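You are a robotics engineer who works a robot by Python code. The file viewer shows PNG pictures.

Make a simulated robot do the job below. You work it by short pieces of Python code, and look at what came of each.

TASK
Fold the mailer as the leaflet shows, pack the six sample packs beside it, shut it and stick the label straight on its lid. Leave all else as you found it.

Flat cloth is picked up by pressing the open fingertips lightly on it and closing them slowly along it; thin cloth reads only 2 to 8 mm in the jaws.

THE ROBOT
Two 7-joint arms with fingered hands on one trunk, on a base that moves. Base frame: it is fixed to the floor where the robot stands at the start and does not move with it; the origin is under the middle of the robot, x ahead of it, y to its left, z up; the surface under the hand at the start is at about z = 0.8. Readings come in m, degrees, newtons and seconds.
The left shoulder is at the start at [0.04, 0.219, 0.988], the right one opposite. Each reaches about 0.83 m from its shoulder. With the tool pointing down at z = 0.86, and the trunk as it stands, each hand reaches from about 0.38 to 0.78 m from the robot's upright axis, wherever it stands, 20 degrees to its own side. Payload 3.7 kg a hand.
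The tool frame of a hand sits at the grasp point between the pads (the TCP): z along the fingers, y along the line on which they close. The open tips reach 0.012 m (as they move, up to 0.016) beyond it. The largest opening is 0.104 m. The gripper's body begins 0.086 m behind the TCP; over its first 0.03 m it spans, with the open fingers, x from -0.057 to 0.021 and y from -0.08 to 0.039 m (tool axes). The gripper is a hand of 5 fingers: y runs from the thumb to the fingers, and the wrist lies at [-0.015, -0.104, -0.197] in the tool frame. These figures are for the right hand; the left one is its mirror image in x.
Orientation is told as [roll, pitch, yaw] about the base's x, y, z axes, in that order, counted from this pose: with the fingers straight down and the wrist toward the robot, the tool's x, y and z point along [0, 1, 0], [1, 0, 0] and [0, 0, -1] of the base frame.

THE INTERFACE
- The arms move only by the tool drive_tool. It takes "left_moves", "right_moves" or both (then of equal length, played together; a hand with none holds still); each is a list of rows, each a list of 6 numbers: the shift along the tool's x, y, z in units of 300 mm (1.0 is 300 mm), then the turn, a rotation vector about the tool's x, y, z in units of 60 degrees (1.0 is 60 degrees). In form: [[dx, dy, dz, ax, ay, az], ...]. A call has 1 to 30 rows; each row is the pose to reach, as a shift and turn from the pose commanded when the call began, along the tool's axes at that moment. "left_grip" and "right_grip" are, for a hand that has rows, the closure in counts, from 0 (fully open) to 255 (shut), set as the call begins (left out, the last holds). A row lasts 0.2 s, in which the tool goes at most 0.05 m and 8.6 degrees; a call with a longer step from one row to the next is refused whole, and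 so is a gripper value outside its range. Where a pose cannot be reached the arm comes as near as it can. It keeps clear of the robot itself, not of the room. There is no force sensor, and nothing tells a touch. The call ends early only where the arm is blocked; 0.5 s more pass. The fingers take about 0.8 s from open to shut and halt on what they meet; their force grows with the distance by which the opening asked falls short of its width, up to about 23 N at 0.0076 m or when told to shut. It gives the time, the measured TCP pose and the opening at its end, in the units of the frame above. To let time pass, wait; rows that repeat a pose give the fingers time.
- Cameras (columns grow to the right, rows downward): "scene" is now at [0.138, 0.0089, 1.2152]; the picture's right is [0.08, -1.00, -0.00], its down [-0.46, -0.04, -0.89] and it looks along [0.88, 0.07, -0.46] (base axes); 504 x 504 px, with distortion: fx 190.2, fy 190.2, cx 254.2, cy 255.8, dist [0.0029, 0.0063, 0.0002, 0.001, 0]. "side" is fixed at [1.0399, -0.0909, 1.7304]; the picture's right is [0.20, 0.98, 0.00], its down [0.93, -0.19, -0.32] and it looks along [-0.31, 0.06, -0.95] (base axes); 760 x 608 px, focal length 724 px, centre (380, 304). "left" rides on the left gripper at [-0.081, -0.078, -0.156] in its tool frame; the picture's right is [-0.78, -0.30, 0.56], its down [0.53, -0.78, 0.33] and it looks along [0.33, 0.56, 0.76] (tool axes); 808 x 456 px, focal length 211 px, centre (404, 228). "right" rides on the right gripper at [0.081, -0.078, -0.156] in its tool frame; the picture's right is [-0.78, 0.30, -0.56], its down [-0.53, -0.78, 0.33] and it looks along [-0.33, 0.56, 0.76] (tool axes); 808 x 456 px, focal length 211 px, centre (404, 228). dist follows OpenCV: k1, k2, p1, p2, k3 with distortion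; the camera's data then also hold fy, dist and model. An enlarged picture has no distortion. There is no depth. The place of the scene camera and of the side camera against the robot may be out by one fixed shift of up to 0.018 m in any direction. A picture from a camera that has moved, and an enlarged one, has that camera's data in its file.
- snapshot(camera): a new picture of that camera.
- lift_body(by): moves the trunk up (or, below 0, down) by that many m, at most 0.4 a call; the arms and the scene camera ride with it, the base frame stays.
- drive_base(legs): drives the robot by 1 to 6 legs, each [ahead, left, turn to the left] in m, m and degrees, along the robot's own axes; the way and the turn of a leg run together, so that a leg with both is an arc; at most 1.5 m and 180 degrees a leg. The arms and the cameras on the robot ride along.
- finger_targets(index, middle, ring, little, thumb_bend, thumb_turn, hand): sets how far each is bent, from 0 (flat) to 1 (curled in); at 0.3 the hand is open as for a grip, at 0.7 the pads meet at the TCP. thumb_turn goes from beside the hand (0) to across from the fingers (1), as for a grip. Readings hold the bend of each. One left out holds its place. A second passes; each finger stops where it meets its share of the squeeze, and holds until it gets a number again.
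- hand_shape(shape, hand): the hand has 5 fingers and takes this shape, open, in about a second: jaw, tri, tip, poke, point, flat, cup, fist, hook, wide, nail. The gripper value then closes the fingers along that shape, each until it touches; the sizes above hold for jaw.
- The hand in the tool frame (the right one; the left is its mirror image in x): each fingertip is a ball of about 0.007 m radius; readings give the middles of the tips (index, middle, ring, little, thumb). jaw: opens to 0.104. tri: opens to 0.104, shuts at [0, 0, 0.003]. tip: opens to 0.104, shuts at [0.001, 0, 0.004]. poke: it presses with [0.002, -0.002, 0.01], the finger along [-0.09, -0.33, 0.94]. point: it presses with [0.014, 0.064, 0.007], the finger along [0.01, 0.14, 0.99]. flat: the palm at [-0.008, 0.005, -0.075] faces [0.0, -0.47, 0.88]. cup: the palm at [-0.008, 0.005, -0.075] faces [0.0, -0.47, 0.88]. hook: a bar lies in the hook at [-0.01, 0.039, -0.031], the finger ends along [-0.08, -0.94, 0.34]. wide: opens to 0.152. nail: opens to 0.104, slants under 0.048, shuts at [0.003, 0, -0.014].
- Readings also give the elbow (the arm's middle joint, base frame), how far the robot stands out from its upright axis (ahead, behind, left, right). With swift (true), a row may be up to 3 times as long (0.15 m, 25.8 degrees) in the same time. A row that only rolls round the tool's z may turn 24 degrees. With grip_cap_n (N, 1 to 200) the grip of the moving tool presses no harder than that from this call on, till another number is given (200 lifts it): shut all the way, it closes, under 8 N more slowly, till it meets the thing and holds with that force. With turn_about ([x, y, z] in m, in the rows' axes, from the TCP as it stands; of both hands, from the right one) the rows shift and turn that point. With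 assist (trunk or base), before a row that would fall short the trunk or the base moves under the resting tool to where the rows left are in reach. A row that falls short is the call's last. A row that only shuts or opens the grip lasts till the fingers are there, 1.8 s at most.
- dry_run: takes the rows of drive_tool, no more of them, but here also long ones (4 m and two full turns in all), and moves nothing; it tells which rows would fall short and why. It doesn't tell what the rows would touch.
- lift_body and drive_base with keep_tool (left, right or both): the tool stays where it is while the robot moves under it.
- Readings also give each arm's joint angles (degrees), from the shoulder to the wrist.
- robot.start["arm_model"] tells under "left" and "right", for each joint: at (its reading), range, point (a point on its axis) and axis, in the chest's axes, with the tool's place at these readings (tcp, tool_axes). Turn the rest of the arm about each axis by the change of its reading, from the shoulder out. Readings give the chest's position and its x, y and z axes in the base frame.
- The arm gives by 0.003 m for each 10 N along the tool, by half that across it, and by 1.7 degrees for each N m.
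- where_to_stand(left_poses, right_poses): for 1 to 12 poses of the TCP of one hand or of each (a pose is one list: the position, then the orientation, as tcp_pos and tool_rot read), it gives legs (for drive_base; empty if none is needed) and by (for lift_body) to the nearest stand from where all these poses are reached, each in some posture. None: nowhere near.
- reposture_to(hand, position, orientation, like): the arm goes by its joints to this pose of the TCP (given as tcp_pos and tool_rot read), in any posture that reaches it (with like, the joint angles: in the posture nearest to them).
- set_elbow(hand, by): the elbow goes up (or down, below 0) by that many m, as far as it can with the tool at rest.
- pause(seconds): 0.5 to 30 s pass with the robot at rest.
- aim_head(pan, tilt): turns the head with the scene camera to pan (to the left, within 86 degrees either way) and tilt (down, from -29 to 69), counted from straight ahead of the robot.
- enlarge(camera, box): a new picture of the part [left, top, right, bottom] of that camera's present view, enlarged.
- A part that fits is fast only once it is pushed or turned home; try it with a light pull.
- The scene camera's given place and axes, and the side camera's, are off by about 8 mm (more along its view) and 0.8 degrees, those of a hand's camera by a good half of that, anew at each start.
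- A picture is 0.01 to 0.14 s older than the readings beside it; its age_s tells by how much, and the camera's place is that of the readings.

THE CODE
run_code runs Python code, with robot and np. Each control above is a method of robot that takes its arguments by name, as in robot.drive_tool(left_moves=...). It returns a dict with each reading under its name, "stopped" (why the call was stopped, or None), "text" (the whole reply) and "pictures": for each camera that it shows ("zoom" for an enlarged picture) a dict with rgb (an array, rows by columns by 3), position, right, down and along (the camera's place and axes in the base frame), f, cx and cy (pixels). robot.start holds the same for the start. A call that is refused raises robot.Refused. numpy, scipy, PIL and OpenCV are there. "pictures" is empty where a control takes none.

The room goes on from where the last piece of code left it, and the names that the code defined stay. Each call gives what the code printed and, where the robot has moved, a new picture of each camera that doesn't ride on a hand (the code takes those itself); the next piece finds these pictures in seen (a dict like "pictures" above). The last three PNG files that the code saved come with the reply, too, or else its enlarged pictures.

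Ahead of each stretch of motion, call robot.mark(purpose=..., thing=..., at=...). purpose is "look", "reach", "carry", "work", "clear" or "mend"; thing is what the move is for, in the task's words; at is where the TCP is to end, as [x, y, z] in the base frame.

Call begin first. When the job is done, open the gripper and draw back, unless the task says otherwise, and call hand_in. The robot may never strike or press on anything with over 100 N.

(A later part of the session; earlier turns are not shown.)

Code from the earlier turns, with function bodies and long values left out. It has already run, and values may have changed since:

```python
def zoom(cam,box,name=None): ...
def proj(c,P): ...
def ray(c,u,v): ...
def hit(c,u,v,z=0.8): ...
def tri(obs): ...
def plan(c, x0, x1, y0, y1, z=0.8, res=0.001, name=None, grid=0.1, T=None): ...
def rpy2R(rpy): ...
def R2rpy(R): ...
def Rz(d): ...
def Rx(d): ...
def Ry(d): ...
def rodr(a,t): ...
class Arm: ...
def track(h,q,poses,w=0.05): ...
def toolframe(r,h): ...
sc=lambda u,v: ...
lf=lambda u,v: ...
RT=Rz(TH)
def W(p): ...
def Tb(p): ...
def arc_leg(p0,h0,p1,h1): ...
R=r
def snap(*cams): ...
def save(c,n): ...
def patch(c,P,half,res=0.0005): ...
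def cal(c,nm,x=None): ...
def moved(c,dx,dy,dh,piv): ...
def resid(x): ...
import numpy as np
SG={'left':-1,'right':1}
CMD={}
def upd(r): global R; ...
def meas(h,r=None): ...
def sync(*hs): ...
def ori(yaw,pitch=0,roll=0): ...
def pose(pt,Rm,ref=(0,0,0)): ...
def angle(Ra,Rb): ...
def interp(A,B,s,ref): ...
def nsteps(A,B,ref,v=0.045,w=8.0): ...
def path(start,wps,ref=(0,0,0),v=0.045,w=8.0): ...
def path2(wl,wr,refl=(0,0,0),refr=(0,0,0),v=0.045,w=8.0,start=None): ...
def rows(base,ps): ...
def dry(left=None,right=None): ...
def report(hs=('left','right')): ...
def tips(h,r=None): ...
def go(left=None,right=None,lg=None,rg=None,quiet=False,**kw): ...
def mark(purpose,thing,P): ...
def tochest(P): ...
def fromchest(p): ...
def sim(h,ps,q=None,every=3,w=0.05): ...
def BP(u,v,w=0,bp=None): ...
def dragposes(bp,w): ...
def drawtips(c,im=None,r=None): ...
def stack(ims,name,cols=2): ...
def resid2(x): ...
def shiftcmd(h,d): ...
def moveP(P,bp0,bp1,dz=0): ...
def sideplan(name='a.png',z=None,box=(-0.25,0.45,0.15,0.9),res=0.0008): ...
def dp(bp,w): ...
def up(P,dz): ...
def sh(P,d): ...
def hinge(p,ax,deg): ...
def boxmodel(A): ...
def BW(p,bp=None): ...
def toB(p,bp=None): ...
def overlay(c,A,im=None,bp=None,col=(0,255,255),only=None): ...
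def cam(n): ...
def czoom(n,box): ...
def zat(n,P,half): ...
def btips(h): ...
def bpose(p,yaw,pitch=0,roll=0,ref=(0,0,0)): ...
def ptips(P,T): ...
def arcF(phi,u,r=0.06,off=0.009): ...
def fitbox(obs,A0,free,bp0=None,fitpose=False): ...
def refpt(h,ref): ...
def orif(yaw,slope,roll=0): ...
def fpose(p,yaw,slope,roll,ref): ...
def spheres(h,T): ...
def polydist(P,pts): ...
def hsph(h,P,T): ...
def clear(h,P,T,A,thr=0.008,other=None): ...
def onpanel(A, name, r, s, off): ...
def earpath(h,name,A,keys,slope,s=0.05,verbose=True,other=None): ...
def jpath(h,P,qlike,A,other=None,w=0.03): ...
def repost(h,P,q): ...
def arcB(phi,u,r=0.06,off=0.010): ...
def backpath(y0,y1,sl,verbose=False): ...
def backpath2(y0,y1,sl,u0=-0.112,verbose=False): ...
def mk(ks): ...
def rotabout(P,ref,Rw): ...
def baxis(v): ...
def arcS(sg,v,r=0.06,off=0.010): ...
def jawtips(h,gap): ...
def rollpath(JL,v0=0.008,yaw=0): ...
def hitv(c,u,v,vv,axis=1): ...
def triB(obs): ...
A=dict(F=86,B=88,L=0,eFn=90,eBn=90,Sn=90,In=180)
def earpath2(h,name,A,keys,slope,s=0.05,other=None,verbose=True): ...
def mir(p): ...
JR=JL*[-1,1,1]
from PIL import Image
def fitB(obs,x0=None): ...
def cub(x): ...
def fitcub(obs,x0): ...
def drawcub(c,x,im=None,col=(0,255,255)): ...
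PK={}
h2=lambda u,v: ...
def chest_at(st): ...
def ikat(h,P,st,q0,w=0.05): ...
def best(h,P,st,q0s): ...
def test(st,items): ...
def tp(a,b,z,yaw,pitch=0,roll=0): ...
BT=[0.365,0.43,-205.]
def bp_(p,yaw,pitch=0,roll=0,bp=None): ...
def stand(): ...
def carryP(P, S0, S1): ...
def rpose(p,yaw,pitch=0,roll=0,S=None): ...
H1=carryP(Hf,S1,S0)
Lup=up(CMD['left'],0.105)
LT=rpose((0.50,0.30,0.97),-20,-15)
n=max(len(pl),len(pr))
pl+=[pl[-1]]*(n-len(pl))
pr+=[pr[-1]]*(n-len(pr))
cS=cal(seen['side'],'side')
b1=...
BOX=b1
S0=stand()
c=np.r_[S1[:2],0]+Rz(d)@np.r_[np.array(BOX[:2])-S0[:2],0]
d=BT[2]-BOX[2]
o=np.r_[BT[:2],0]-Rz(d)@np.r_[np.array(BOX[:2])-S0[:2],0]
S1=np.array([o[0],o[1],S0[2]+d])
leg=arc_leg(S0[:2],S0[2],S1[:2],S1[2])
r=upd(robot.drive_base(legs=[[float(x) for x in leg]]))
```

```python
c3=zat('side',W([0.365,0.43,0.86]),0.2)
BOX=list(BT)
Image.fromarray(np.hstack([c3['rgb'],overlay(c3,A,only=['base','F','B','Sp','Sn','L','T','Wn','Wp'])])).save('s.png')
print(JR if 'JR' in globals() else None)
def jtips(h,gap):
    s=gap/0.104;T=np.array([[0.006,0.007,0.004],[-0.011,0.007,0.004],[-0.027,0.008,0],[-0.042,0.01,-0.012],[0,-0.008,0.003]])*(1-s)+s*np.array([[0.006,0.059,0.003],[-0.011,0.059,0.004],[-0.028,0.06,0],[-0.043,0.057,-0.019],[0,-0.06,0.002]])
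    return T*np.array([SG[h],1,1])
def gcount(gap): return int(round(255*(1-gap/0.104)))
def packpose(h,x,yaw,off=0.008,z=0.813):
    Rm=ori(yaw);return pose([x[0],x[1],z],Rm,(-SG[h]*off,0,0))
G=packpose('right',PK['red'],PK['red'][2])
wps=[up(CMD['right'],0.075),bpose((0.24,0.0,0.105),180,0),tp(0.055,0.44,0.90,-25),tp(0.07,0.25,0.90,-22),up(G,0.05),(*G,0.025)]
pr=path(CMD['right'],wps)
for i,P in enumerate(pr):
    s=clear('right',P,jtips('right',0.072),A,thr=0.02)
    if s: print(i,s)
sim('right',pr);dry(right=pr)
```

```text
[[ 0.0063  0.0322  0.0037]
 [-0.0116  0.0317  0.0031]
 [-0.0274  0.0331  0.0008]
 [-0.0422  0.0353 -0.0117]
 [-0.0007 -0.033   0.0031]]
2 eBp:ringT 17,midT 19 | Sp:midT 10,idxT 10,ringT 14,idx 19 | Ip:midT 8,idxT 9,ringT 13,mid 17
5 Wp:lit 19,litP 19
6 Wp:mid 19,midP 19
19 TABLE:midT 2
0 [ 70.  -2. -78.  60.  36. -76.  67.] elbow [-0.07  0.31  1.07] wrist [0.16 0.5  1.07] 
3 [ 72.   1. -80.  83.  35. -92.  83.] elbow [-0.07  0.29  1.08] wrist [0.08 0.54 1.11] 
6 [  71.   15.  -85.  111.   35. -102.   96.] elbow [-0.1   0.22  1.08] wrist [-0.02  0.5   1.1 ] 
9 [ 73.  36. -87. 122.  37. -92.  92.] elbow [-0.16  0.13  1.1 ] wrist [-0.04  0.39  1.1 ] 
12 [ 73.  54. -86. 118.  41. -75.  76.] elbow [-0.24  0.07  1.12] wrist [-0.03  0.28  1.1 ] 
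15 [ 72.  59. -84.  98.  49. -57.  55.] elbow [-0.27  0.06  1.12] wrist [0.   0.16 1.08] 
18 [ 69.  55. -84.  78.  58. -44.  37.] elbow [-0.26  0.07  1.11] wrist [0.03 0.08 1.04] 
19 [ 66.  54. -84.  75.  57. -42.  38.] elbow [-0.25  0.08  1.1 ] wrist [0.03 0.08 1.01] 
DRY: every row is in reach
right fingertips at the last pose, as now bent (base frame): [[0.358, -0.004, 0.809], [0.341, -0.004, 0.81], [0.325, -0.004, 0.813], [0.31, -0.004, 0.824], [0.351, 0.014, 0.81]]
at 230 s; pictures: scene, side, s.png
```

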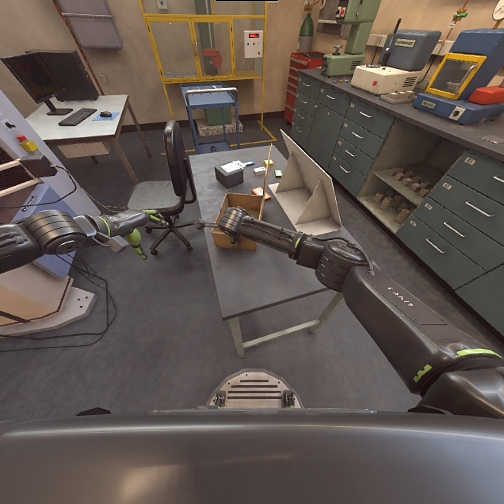

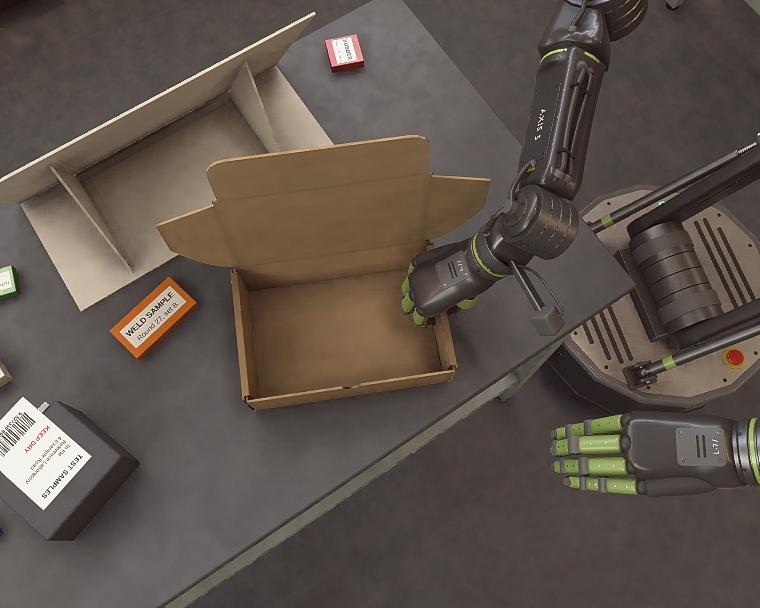

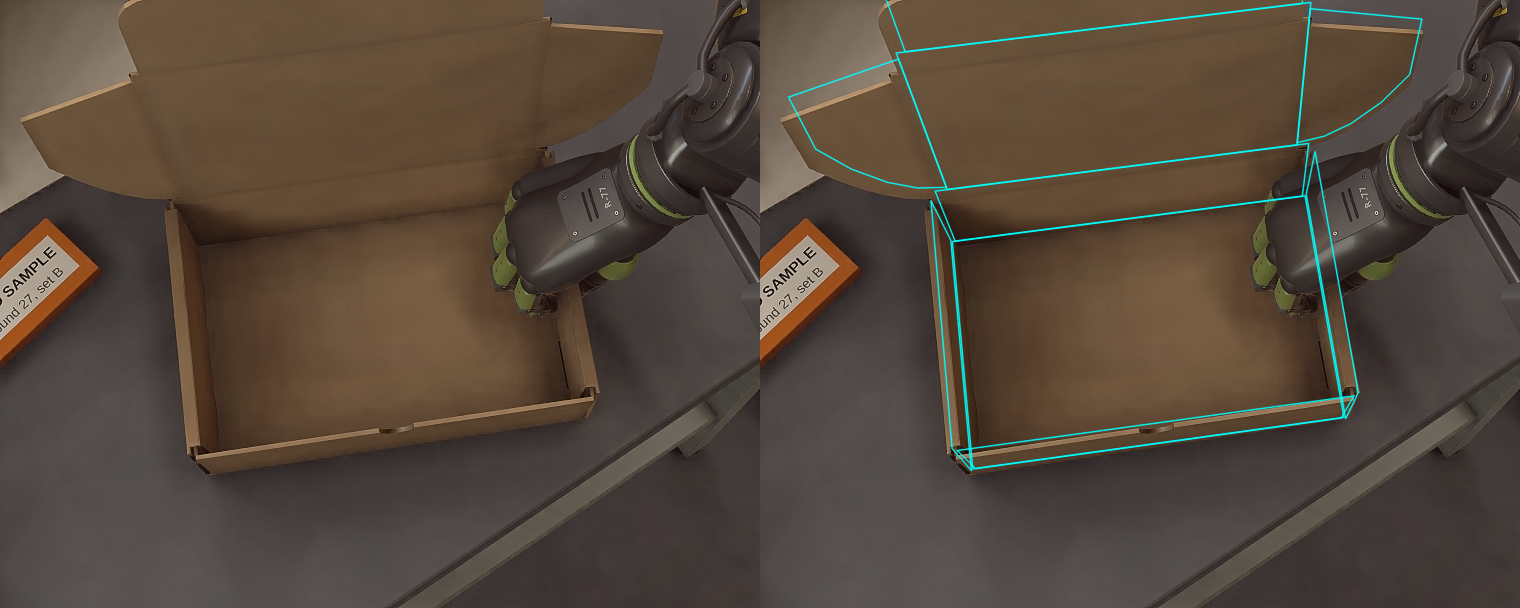

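```python
A.update(B=88)
wps=[up(CMD['right'],0.075),bpose((0.245,-0.015,0.105),180,0),tp(0.04,0.44,0.895,-25),tp(0.065,0.25,0.895,-22),up(G,0.045)]
pr=[CMD['right']]+path(CMD['right'],wps)
for i,P in enumerate(pr):
    s=clear('right',P,jtips('right',0.072),A,thr=0.02)
    if s and i>3: print(i,s)
mark('clear','mailer',wps[0])
go(right=pr[:3],rg=gcount(0.072),quiet=True)
mark('reach','red sample pack',G)
go(right=pr[3:])
cR=cam('right');im=drawcub(cR,PK['red']);im=drawtips(cR,im)
c3=zat('side',W([0.365,0.43,0.86]),0.2)
Image.fromarray(im).save('h.png');Image.fromarray(c3['rgb']).save('s.png')
```

```text
right tcp(tab) [0.1306 0.0625 0.8584] ypr [-19.9  -0.1   0. ] w 0.0700 err(mm) [-1.8 -0.1  0.4] rot [-0.  -0.1 -0.2]
   q [71.8, 56.6, -85.0, 80.5, 59.1, -46.8, 38.7] bend [0.42, 0.43, 0.42, 0.43, 0.44, 0.99]
at 237 s; pictures: scene, side, h.png, s.png
```

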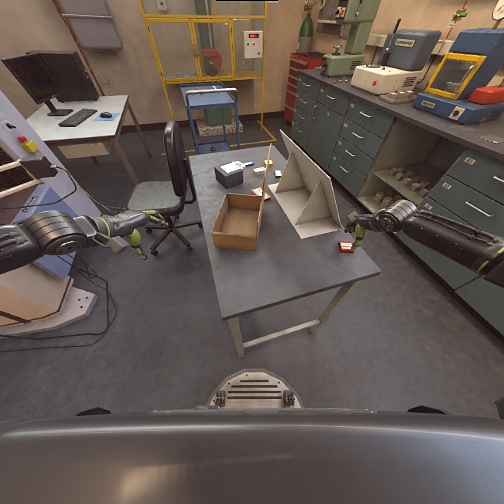

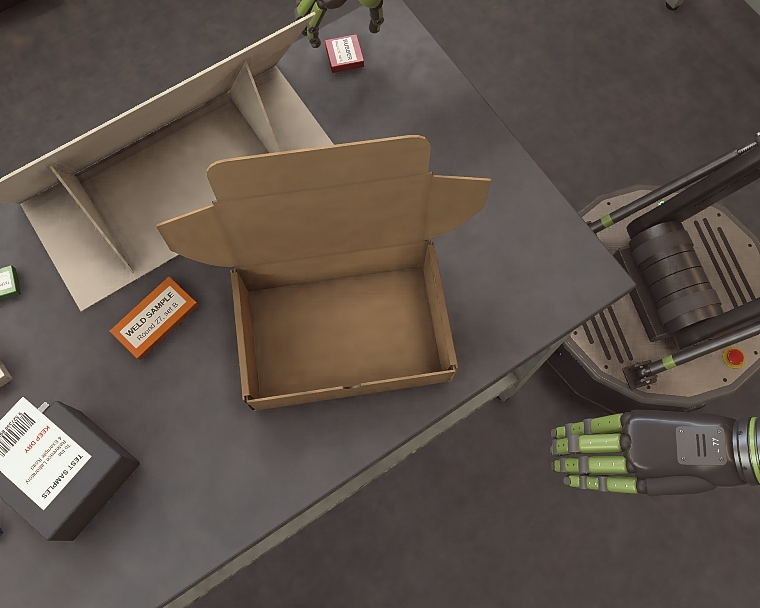

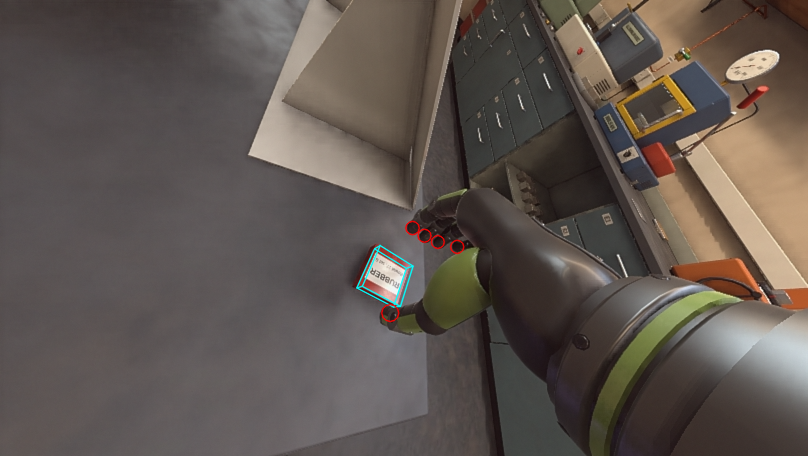

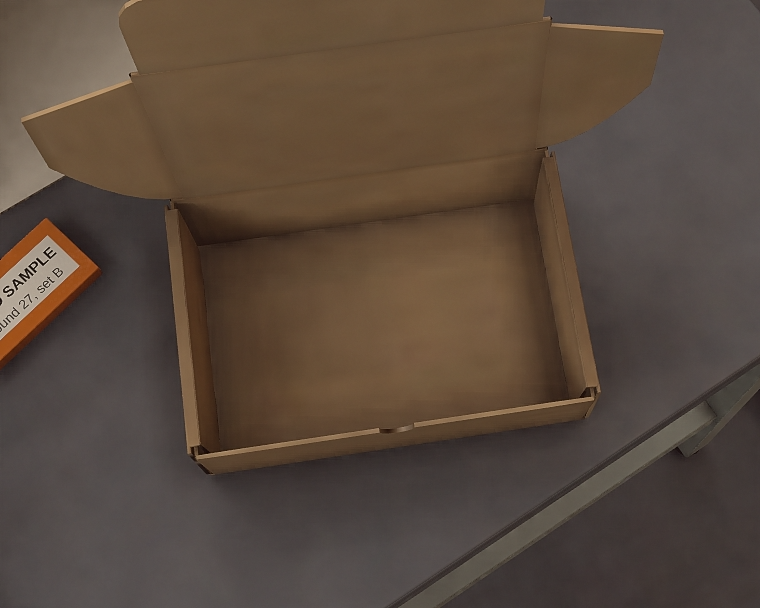

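```python
go(right=path(CMD['right'],[G],v=0.025),quiet=True)
go(rg=255,grip_cap_n=10)
print(R['right_fingertips'])
RTv=rpose((0.43,-0.26,0.93),-5,0)
mark('carry','red sample pack',RTv)
go(right=path(CMD['right'],[(*up(G,0.04),0.02),RTv]))
cs=cam('scene')
for n,px in dict(chairw1=(157,252),chairw2=(190,248),chairw3=(146,232),cable1=(113,320),cable2=(105,340),cable3=(92,262),foot=(95,295),foot2=(88,315),cable4=(50,350)).items(): print(n,Tb(hit(cs,*px,0.02)).round(2))
Image.fromarray(czoom('scene',[0,100,260,360])['rgb']).resize((1008,1008)).save('c.png')
```

```text
right tcp(tab) [0.1296 0.0617 0.8118] ypr [-19.9  -0.1   0. ] w 0.0471 err(mm) [-2.8 -0.8 -1.2] rot [-0.  -0.1 -0.2]
   q [68.7, 54.2, -88.1, 76.4, 56.7, -40.8, 41.0] bend [0.53, 0.52, 0.53, 0.44, 0.52, 1.0]
[[0.0061, 0.0303, 0.0039], [-0.0113, 0.0298, 0.0039], [-0.0279, 0.029, -0.0004], [-0.0422, 0.0423, -0.0119], [0.0008, -0.0314, 0.0036]]
right tcp(tab) [-0.0072  0.2068  0.9281] ypr [-21.3  -0.2  -0.1] w 0.0463 err(mm) [-1.5 -3.4 -1.9] rot [-0.2 -0.1  0.2]
   q [73.6, 71.6, -83.0, 131.5, 45.5, -72.6, 71.1] bend [0.52, 0.53, 0.53, 0.44, 0.53, 1.0]
chairw1 [1.08 1.09 0.02]
chairw2 [1.04 0.79 0.02]
chairw3 [1.38 1.2  0.02]
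cable1 [0.51 1.38 0.02]
cable2 [0.38 1.41 0.02]
cable3 [1.12 1.63 0.02]
foot [0.76 1.54 0.02]
foot2 [0.6  1.56 0.02]
cable4 [0.41 1.73 0.02]
at 243 s; pictures: scene, side, c.png
```

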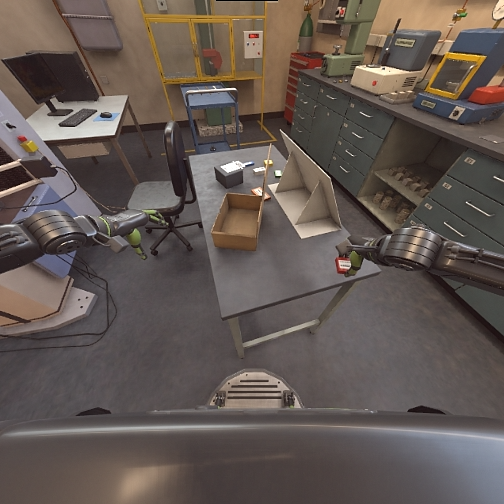

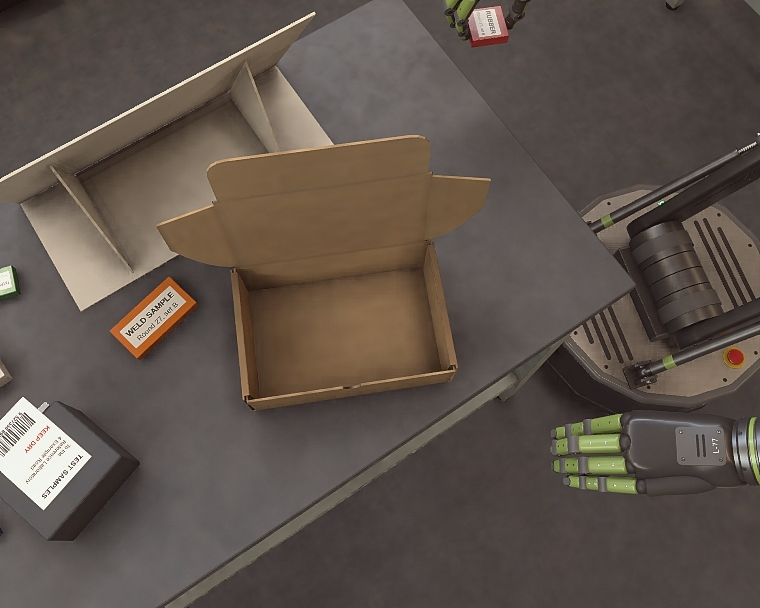

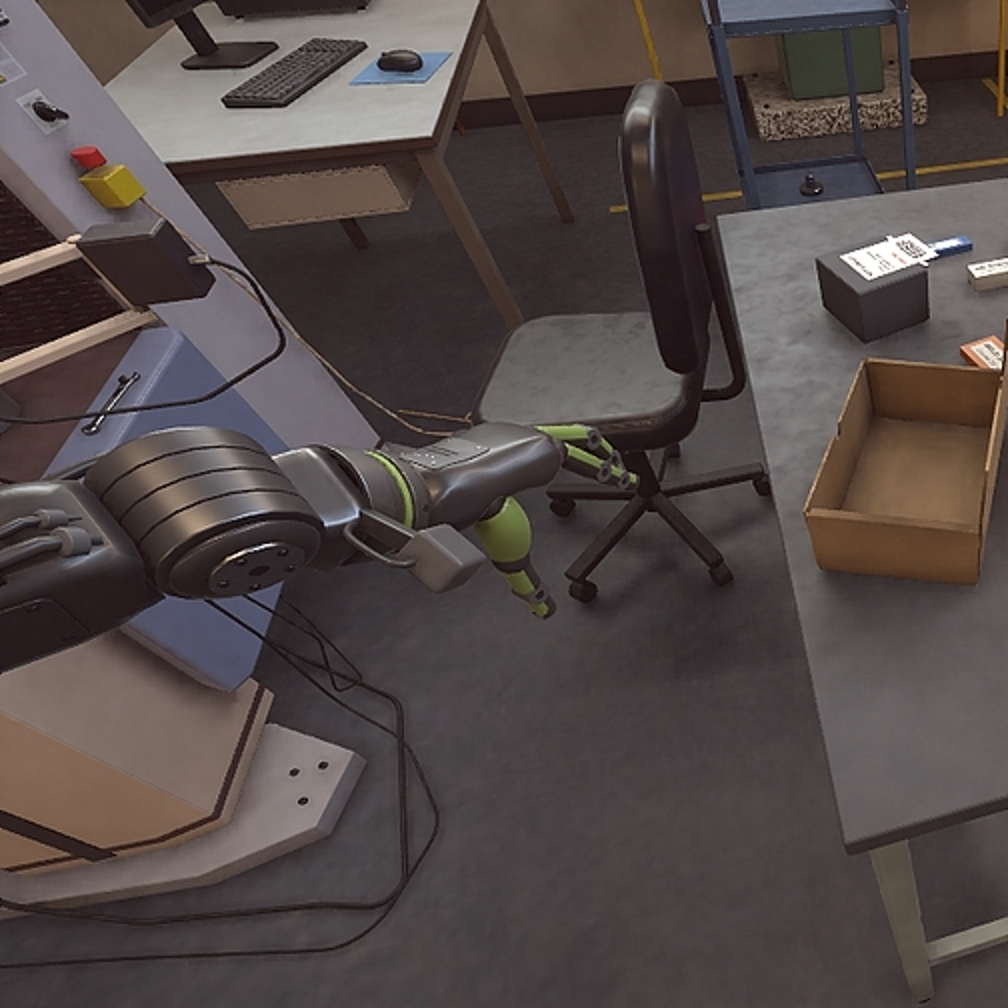

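```python
Sn_=stand();c0=dict(cs);Rm=RT@Rz(S0[2]-Sn_[2])@RT.T
c0['position']=W([S0[0],S0[1],0])+Rm@(np.array(cs['position'])-W([Sn_[0],Sn_[1],0]))
for k in('right','down','along'): c0[k]=Rm@np.array(cs[k])
e=lambda u,v:(u*260/1008,100+v*260/1008)
import inspect
for n,p1,p0 in [('chair top',e(650,82),(219,110)),('chair back low',e(682,372),(216,178)),('guard box',e(212,270),(118,137)),('seat corner',e(478,412),(171,184)),('red button',e(90,157),(109,116))]:
    try: print(n,tri([(cs,*p1),(c0,*p0)]))
    except Exception as ex: print(n,tri([(cs,p1),(c0,p0)]))
print(R['stands out'],Tb(R['left_elbow']),Tb(R['right_elbow']),Sn_)
```

```text
chair top (array([ 1.4007, -0.9496,  0.9146]), [0.0005, 0.0005])
chair back low (array([ 1.5305, -0.9397,  0.3252]), [0.0085, 0.0085])
guard box (array([ 1.5094, -0.1187,  0.9953]), [0.0038, 0.0038])
seat corner (array([ 2.1669, -0.9502,  0.1253]), [0.0135, 0.0135])
red button (array([ 2.1629, -0.5973,  0.8824]), [0.0038, 0.0038])
[0.567, 0.335, 0.597, 0.579] [-0.0754  1.0528  1.1878] [-0.336   0.0447  1.1427] [ -0.3442   0.5816 -16.5   ]
at 243 s; pictures: none, as the robot has not moved
```

```python
cL=cam('left');Image.fromarray(cL['rgb']).resize((1616,912),Image.LANCZOS).save('h.png')
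cz=czoom('scene',[0,90,160,250]);Image.fromarray(cz['rgb']).resize((1008,1008),Image.LANCZOS).save('c.png')
print(Tb(cL['position']),RT.T@cL['along'],Tb(cs['position']))
```

```text
[0.081  0.7352 1.0981] [ 0.7877 -0.1639 -0.5939] [-0.2365  0.5494  1.388 ]
at 246 s; pictures: h.png, c.png
```

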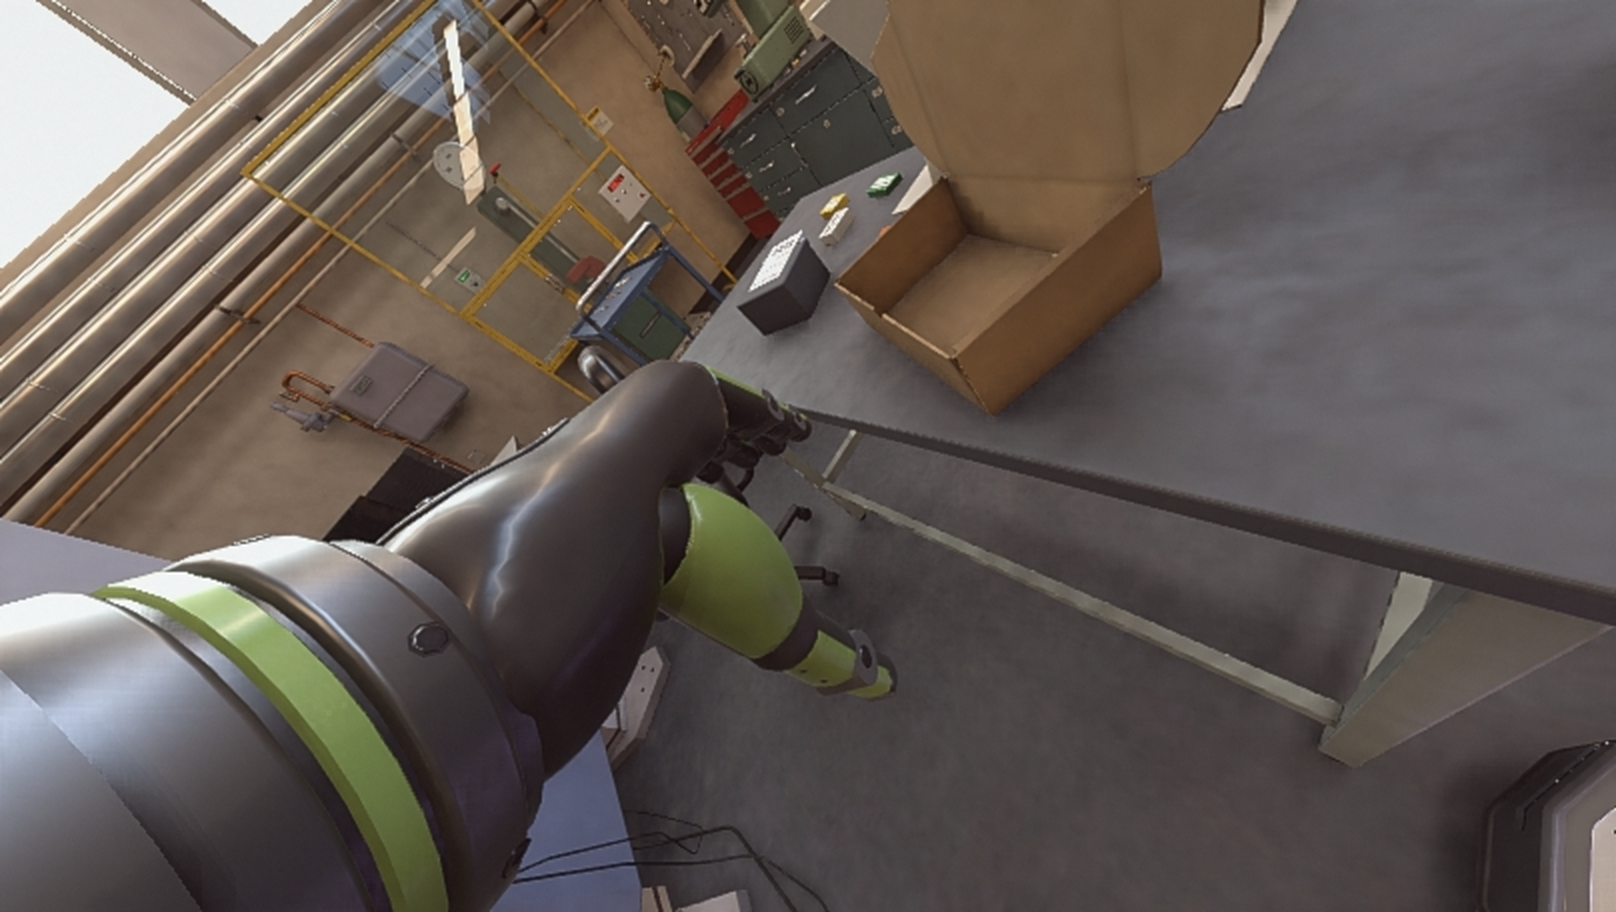

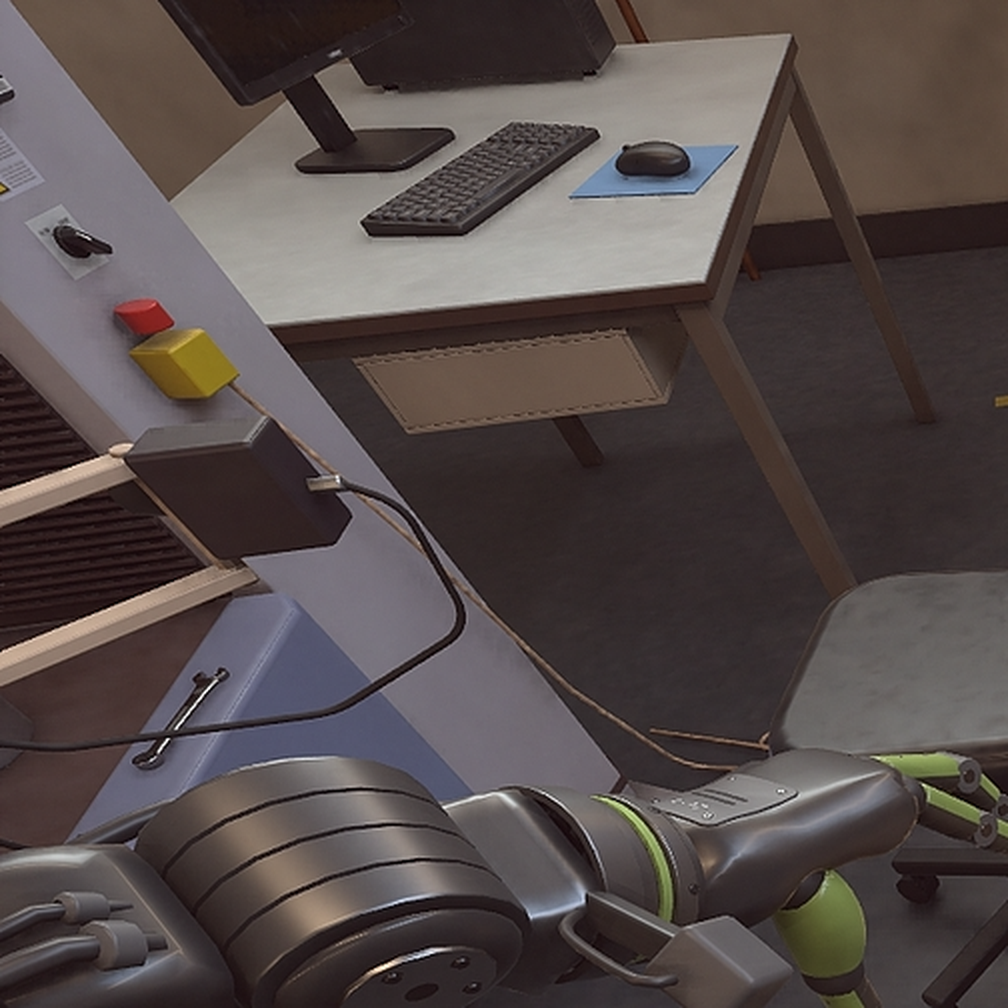

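```python
czA=cz;csA=cs
Sa=np.array([-0.20,0.90,-32.])
mark('carry','red sample pack',carryP(CMD['right'],stand(),Sa))
r=upd(robot.set_elbow(hand='left',by=-0.26));print(r['stopped'],Tb(R['left_elbow']),R['stands out'],R['left_joint angles'])
S=stand();leg=arc_leg(S[:2],S[2],Sa[:2],Sa[2]);print(leg)
r=upd(robot.drive_base(legs=[[float(x) for x in leg]]));print(r['stopped']);sync();report();print(stand(),R['chest position'])
cs=cam('scene');print([proj(cs,W(p)) for p in ([0.68,1.09,1.0],[1.0,1.3,0.85])])
```

```text
None [-0.0818  1.0562  1.1538] [0.567, 0.343, 0.595, 0.579] [82.7, 80.3, -88.6, 117.8, 63.1, -36.9, 30.1]
[0.0007338055884489574, 0.35058250914050626, -15.5]
None
left tcp(tab) [0.3836 0.8954 0.9658] ypr [-51.7 -15.   -0.4] w 0.0956 err(mm) [0. 0. 0.] rot [0. 0. 0.]
   q [82.7, 80.3, -88.7, 117.8, 63.1, -36.9, 30.1] bend [0.31, 0.3, 0.3, 0.3, 0.35, 0.97]
right tcp(tab) [0.0272 0.4514 0.9268] ypr [-36.5   0.    0. ] w 0.0456 err(mm) [0. 0. 0.] rot [0. 0. 0.]
   q [82.1, 71.9, -89.7, 131.7, 48.5, -72.1, 71.5] bend [0.53, 0.53, 0.54, 0.44, 0.51, 1.0]
[ -0.1954   0.9041 -32.    ] [1.0087, 0.6226, 1.163]
[array([[ 61.2568, 195.8968]]), array([[ 30.1391, 202.7632]])]
at 252 s; pictures: scene, side
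```

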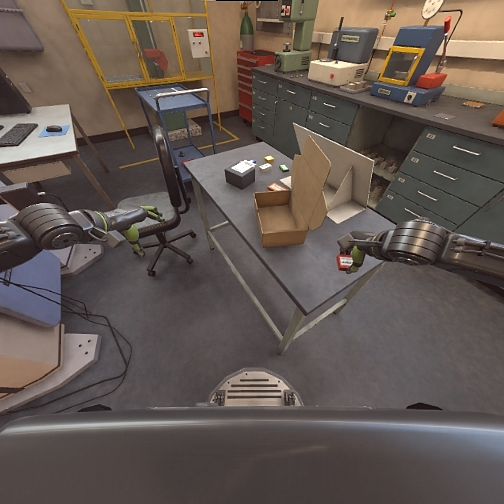

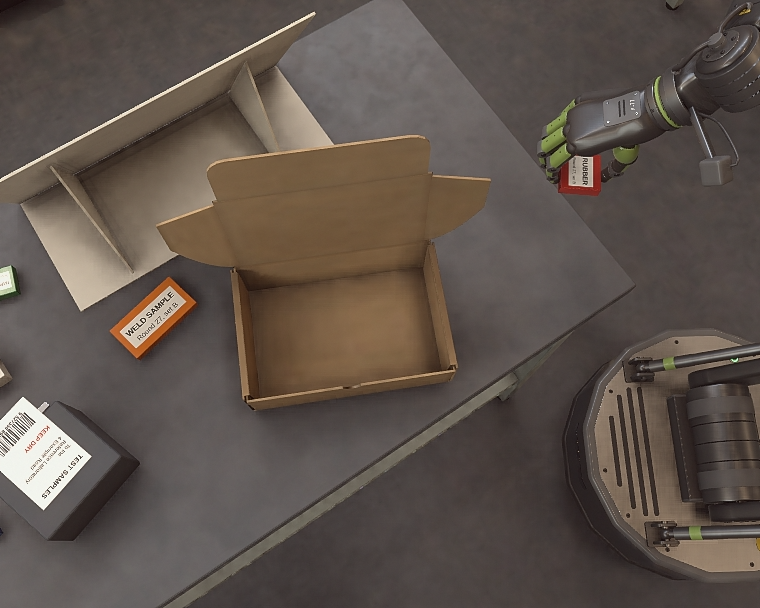

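```python
for px in [(352,515),(465,620)]:
  d=np.array(czA['right'])*(px[0]-czA['cx'])/czA['f']+np.array(czA['down'])*(px[1]-czA['cy'])/czA['f']+np.array(czA['along']);d/=np.linalg.norm(d)
  for t in (1.0,1.2,1.4,1.6,1.8): 
    P=np.array(czA['position'])+t*d;print(t,Tb(P).round(2),proj(cs,P).round(0))
cz=czoom('scene',[0,150,260,410]);Image.fromarray(cz['rgb']).resize((1008,1008),Image.LANCZOS).save('c.png')
print(R['trunk travel left (down, up)'],Tb(R['left_elbow']))
```

```text
1.0 [0.41 0.97 0.75] [[153. 278.]]
1.2 [0.54 1.05 0.63] [[138. 280.]]
1.4 [0.67 1.14 0.5 ] [[128. 282.]]
1.6 [0.8  1.22 0.37] [[120. 283.]]
1.8 [0.93 1.3  0.25] [[113. 284.]]
1.0 [0.3  0.88 0.61] [[195. 306.]]
1.2 [0.41 0.94 0.46] [[182. 307.]]
1.4 [0.52 1.01 0.3 ] [[173. 309.]]
1.6 [0.63 1.08 0.15] [[166. 310.]]
1.8 [ 0.73  1.14 -0.01] [[160. 310.]]
[-0.401, 0.071] [0.1781 1.2894 1.1559]
at 254 s; pictures: c.png
```

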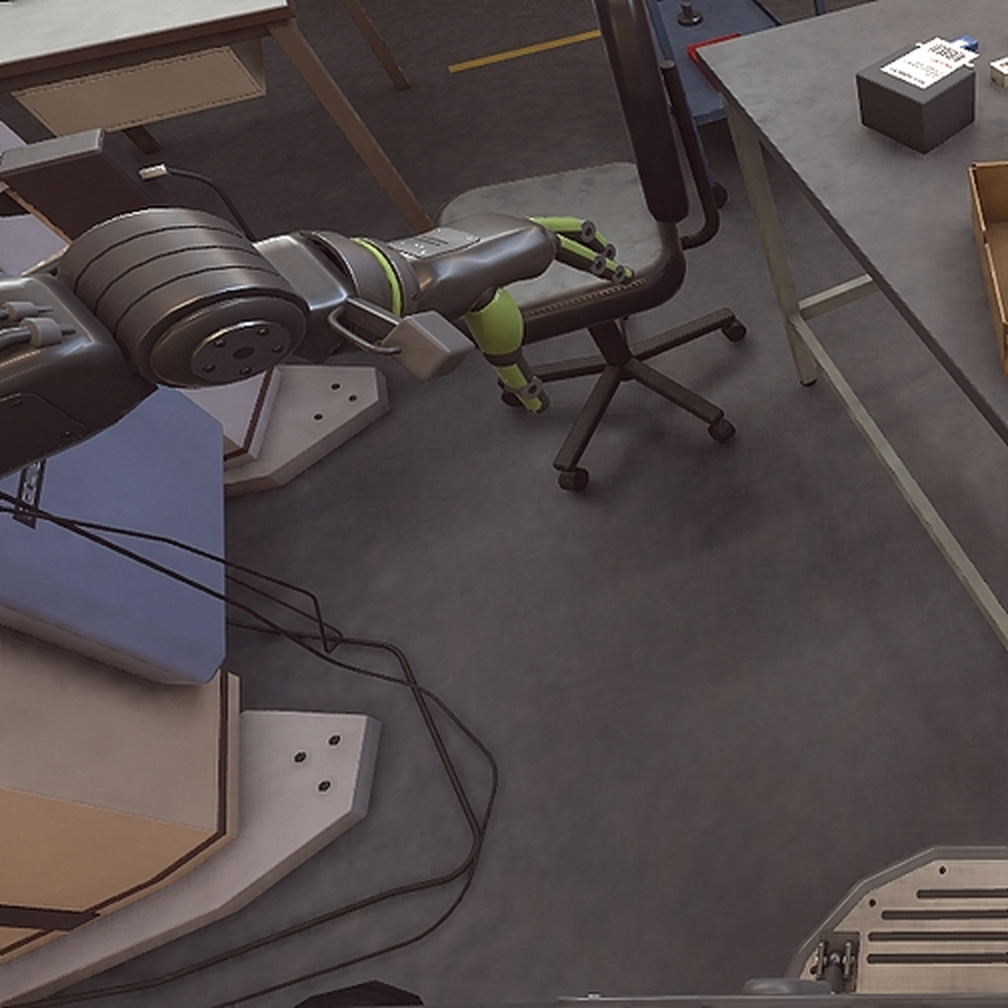

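```python
for n,p1,p2 in [('connector',(325,483),(153,172)),('top corner',(265,415),(105,130)),('cable',(410,515),(222,190)),('desk corner',(710,300),(290,18))]:
    P,e_=tri([(czA,p1[0]/2,p1[1]/2),(cz,p2[0]/2,p2[1]/2)]);print(n,Tb(P).round(2),e_)
for n,px in dict(w1=(573,485),w2=(722,438),w3=(735,335),foot=(378,730),foot2=(385,400),cable=(497,775),leg=(808,385)).items(): print(n,Tb(hit(cz,px[0]/2,px[1]/2,0.005)).round(2))
P,e_=tri([(csA,*e(682,372)),(cz,670/2,222/2)]);print('chair back low',Tb(P).round(2),e_)
P,e_=tri([(csA,*e(703,226)),(cz,668/2,62/2)]);print('chair bar top',Tb(P).round(2),e_)
P,e_=tri([(csA,*e(650,82)),(cs,158,125)]);print('chair top',Tb(P).round(2),e_)
```

```text
connector [0.89 1.2  0.93] [0.0007, 0.0007]
top corner [0.89 1.21 0.97] [0.0004, 0.0004]
cable [0.88 1.16 0.9 ] [0.0012, 0.0012]
desk corner [1.87 1.18 0.7 ] [0.0008, 0.0008]
w1 [1.08 1.12 0.  ]
w2 [1.03 0.8  0.  ]
w3 [1.32 0.66 0.  ]
foot [0.74 1.53 0.  ]
foot2 [1.55 1.44 0.  ]
cable [0.56 1.37 0.  ]
leg [1.07 0.57 0.  ]
chair back low [0.98 0.74 0.61] [0.0003, 0.0003]
chair bar top [1.11 0.64 0.8 ] [0.0004, 0.0004]
chair top [1.15 0.66 1.  ] [0.0053, 0.0053]
at 254 s; pictures: none, as the robot has not moved
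```

```python
def arcpts(Sa,Sb,n=8):
    x,y,t=arc_leg(Sa[:2],Sa[2],Sb[:2],Sb[2]);out=[]
    for s in np.linspace(0,1,n+1)[1:]:
        th=np.radians(t*s);V=np.array([[np.sin(th),-(1-np.cos(th))],[1-np.cos(th),np.sin(th)]])/np.radians(t)
        out.append(np.r_[Sa[:2]+Rz(Sa[2])[:2,:2]@V@[x,y],Sa[2]+t*s])
    return out
S=stand();Sm=np.array([0.2,0.945,-75.]);S2=np.array([0.575,0.905,-114.])
for St in arcpts(S,Sm,5)+arcpts(Sm,S2,5):
    el=Tb(carryP((np.array(R['left_elbow']),np.eye(3)),S,St)[0])
    print(St.round(2),'elbow',el.round(2),[clear(h,carryP(CMD[h],S,St),R[h+'_fingertips'],A,thr=0.05) for h in('left','right')])
```

```text
[ -0.12   0.94 -40.6 ] elbow [0.31 1.26 1.16] ['', '']
[ -0.04   0.96 -49.2 ] elbow [0.43 1.21 1.16] ['', '']
[  0.04   0.96 -57.8 ] elbow [0.54 1.15 1.16] ['', '']
[  0.12   0.96 -66.4 ] elbow [0.65 1.07 1.16] ['', '']
[  0.2    0.94 -75.  ] elbow [0.74 0.97 1.16] ['', '']
[  0.28   0.96 -82.8 ] elbow [0.81 0.91 1.16] ['', '']
[  0.35   0.96 -90.6 ] elbow [0.88 0.84 1.16] ['', '']
[  0.43   0.95 -98.4 ] elbow [0.93 0.76 1.16] ['', '']
[   0.5     0.93 -106.2 ] elbow [0.98 0.68 1.16] ['', '']
[   0.57    0.9  -114.  ] elbow [1.01 0.59 1.16] ['', '']
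at 254 s; pictures: none, as the robot has not moved
```

```python
legs=[[float(x) for x in arc_leg(a[:2],a[2],b[:2],b[2])] for a,b in((S,Sm),(Sm,S2))];print(legs)
mark('carry','red sample pack',carryP(CMD['right'],S,S2))
r=upd(robot.drive_base(legs=legs));print(r['stopped']);sync();report();print(stand(),R['chest position'])
```

```text
[[0.2071713693337287, 0.3503297333947675, -43.0], [0.01065911965474681, 0.38435962048692424, -39.0]]
None
left tcp(tab) [0.6335 0.3279 0.9659] ypr [-135.3  -15.    -0.4] w 0.0956 err(mm) [0. 0. 0.] rot [0. 0. 0.]
   q [82.7, 80.3, -88.7, 117.8, 63.1, -36.9, 30.1] bend [0.31, 0.3, 0.3, 0.3, 0.35, 0.97]
right tcp(tab) [0.1524 0.6298 0.9289] ypr [-120.     0.    -0.1] w 0.0462 err(mm) [0. 0. 0.] rot [0. 0. 0.]
   q [82.1, 71.9, -89.7, 131.7, 48.5, -72.1, 71.5] bend [0.53, 0.53, 0.54, 0.44, 0.51, 1.0]
[  0.5736   0.9025 245.    ] [1.2956, -0.0903, 1.1644]
at 260 s; pictures: scene, side
```

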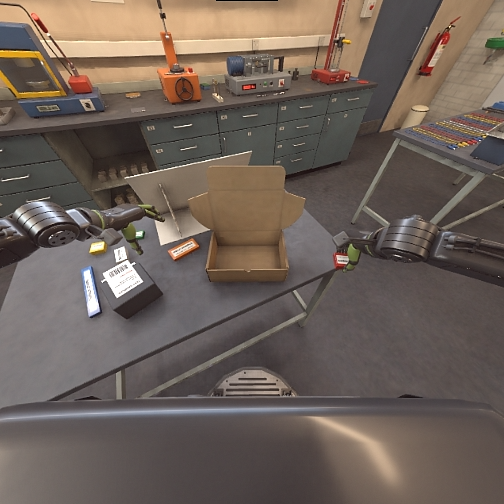

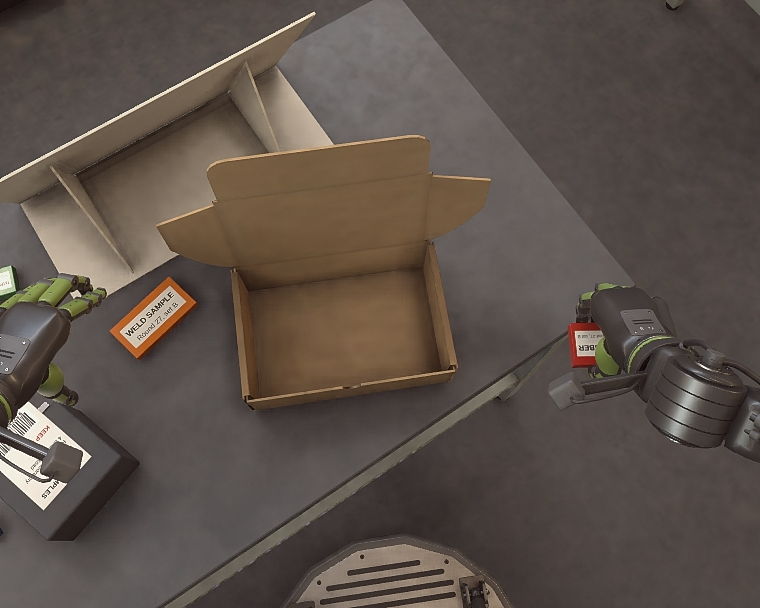

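```python
def stand():
    x,y,hd=R['robot x, y, heading'];p=Tb([x,y,0]);return np.array([p[0],p[1],(hd+68.2+180)%360-180])
cp=czoom('scene',[70,215,180,325]);im=cp['rgb'].copy()
for n in('yellow','beige'): im=drawcub(cp,PK[n],im)
Image.fromarray(cp['rgb']).resize((1008,1008),Image.LANCZOS).save('c.png')
cb=czoom('scene',[160,150,320,310]);im=overlay(cb,A,only=['base','F','B','Sp','Sn','L','T','Wn','Wp']);im=drawcub(cb,PK['orange'],im)
Image.fromarray(im).resize((1008,1008),Image.LANCZOS).save('h.png')
cS=cam('side');Image.fromarray(drawtips(cS)).resize((1520,1216),Image.LANCZOS).save('s.png')
```

```text
at 263 s; pictures: c.png, h.png, s.png
```

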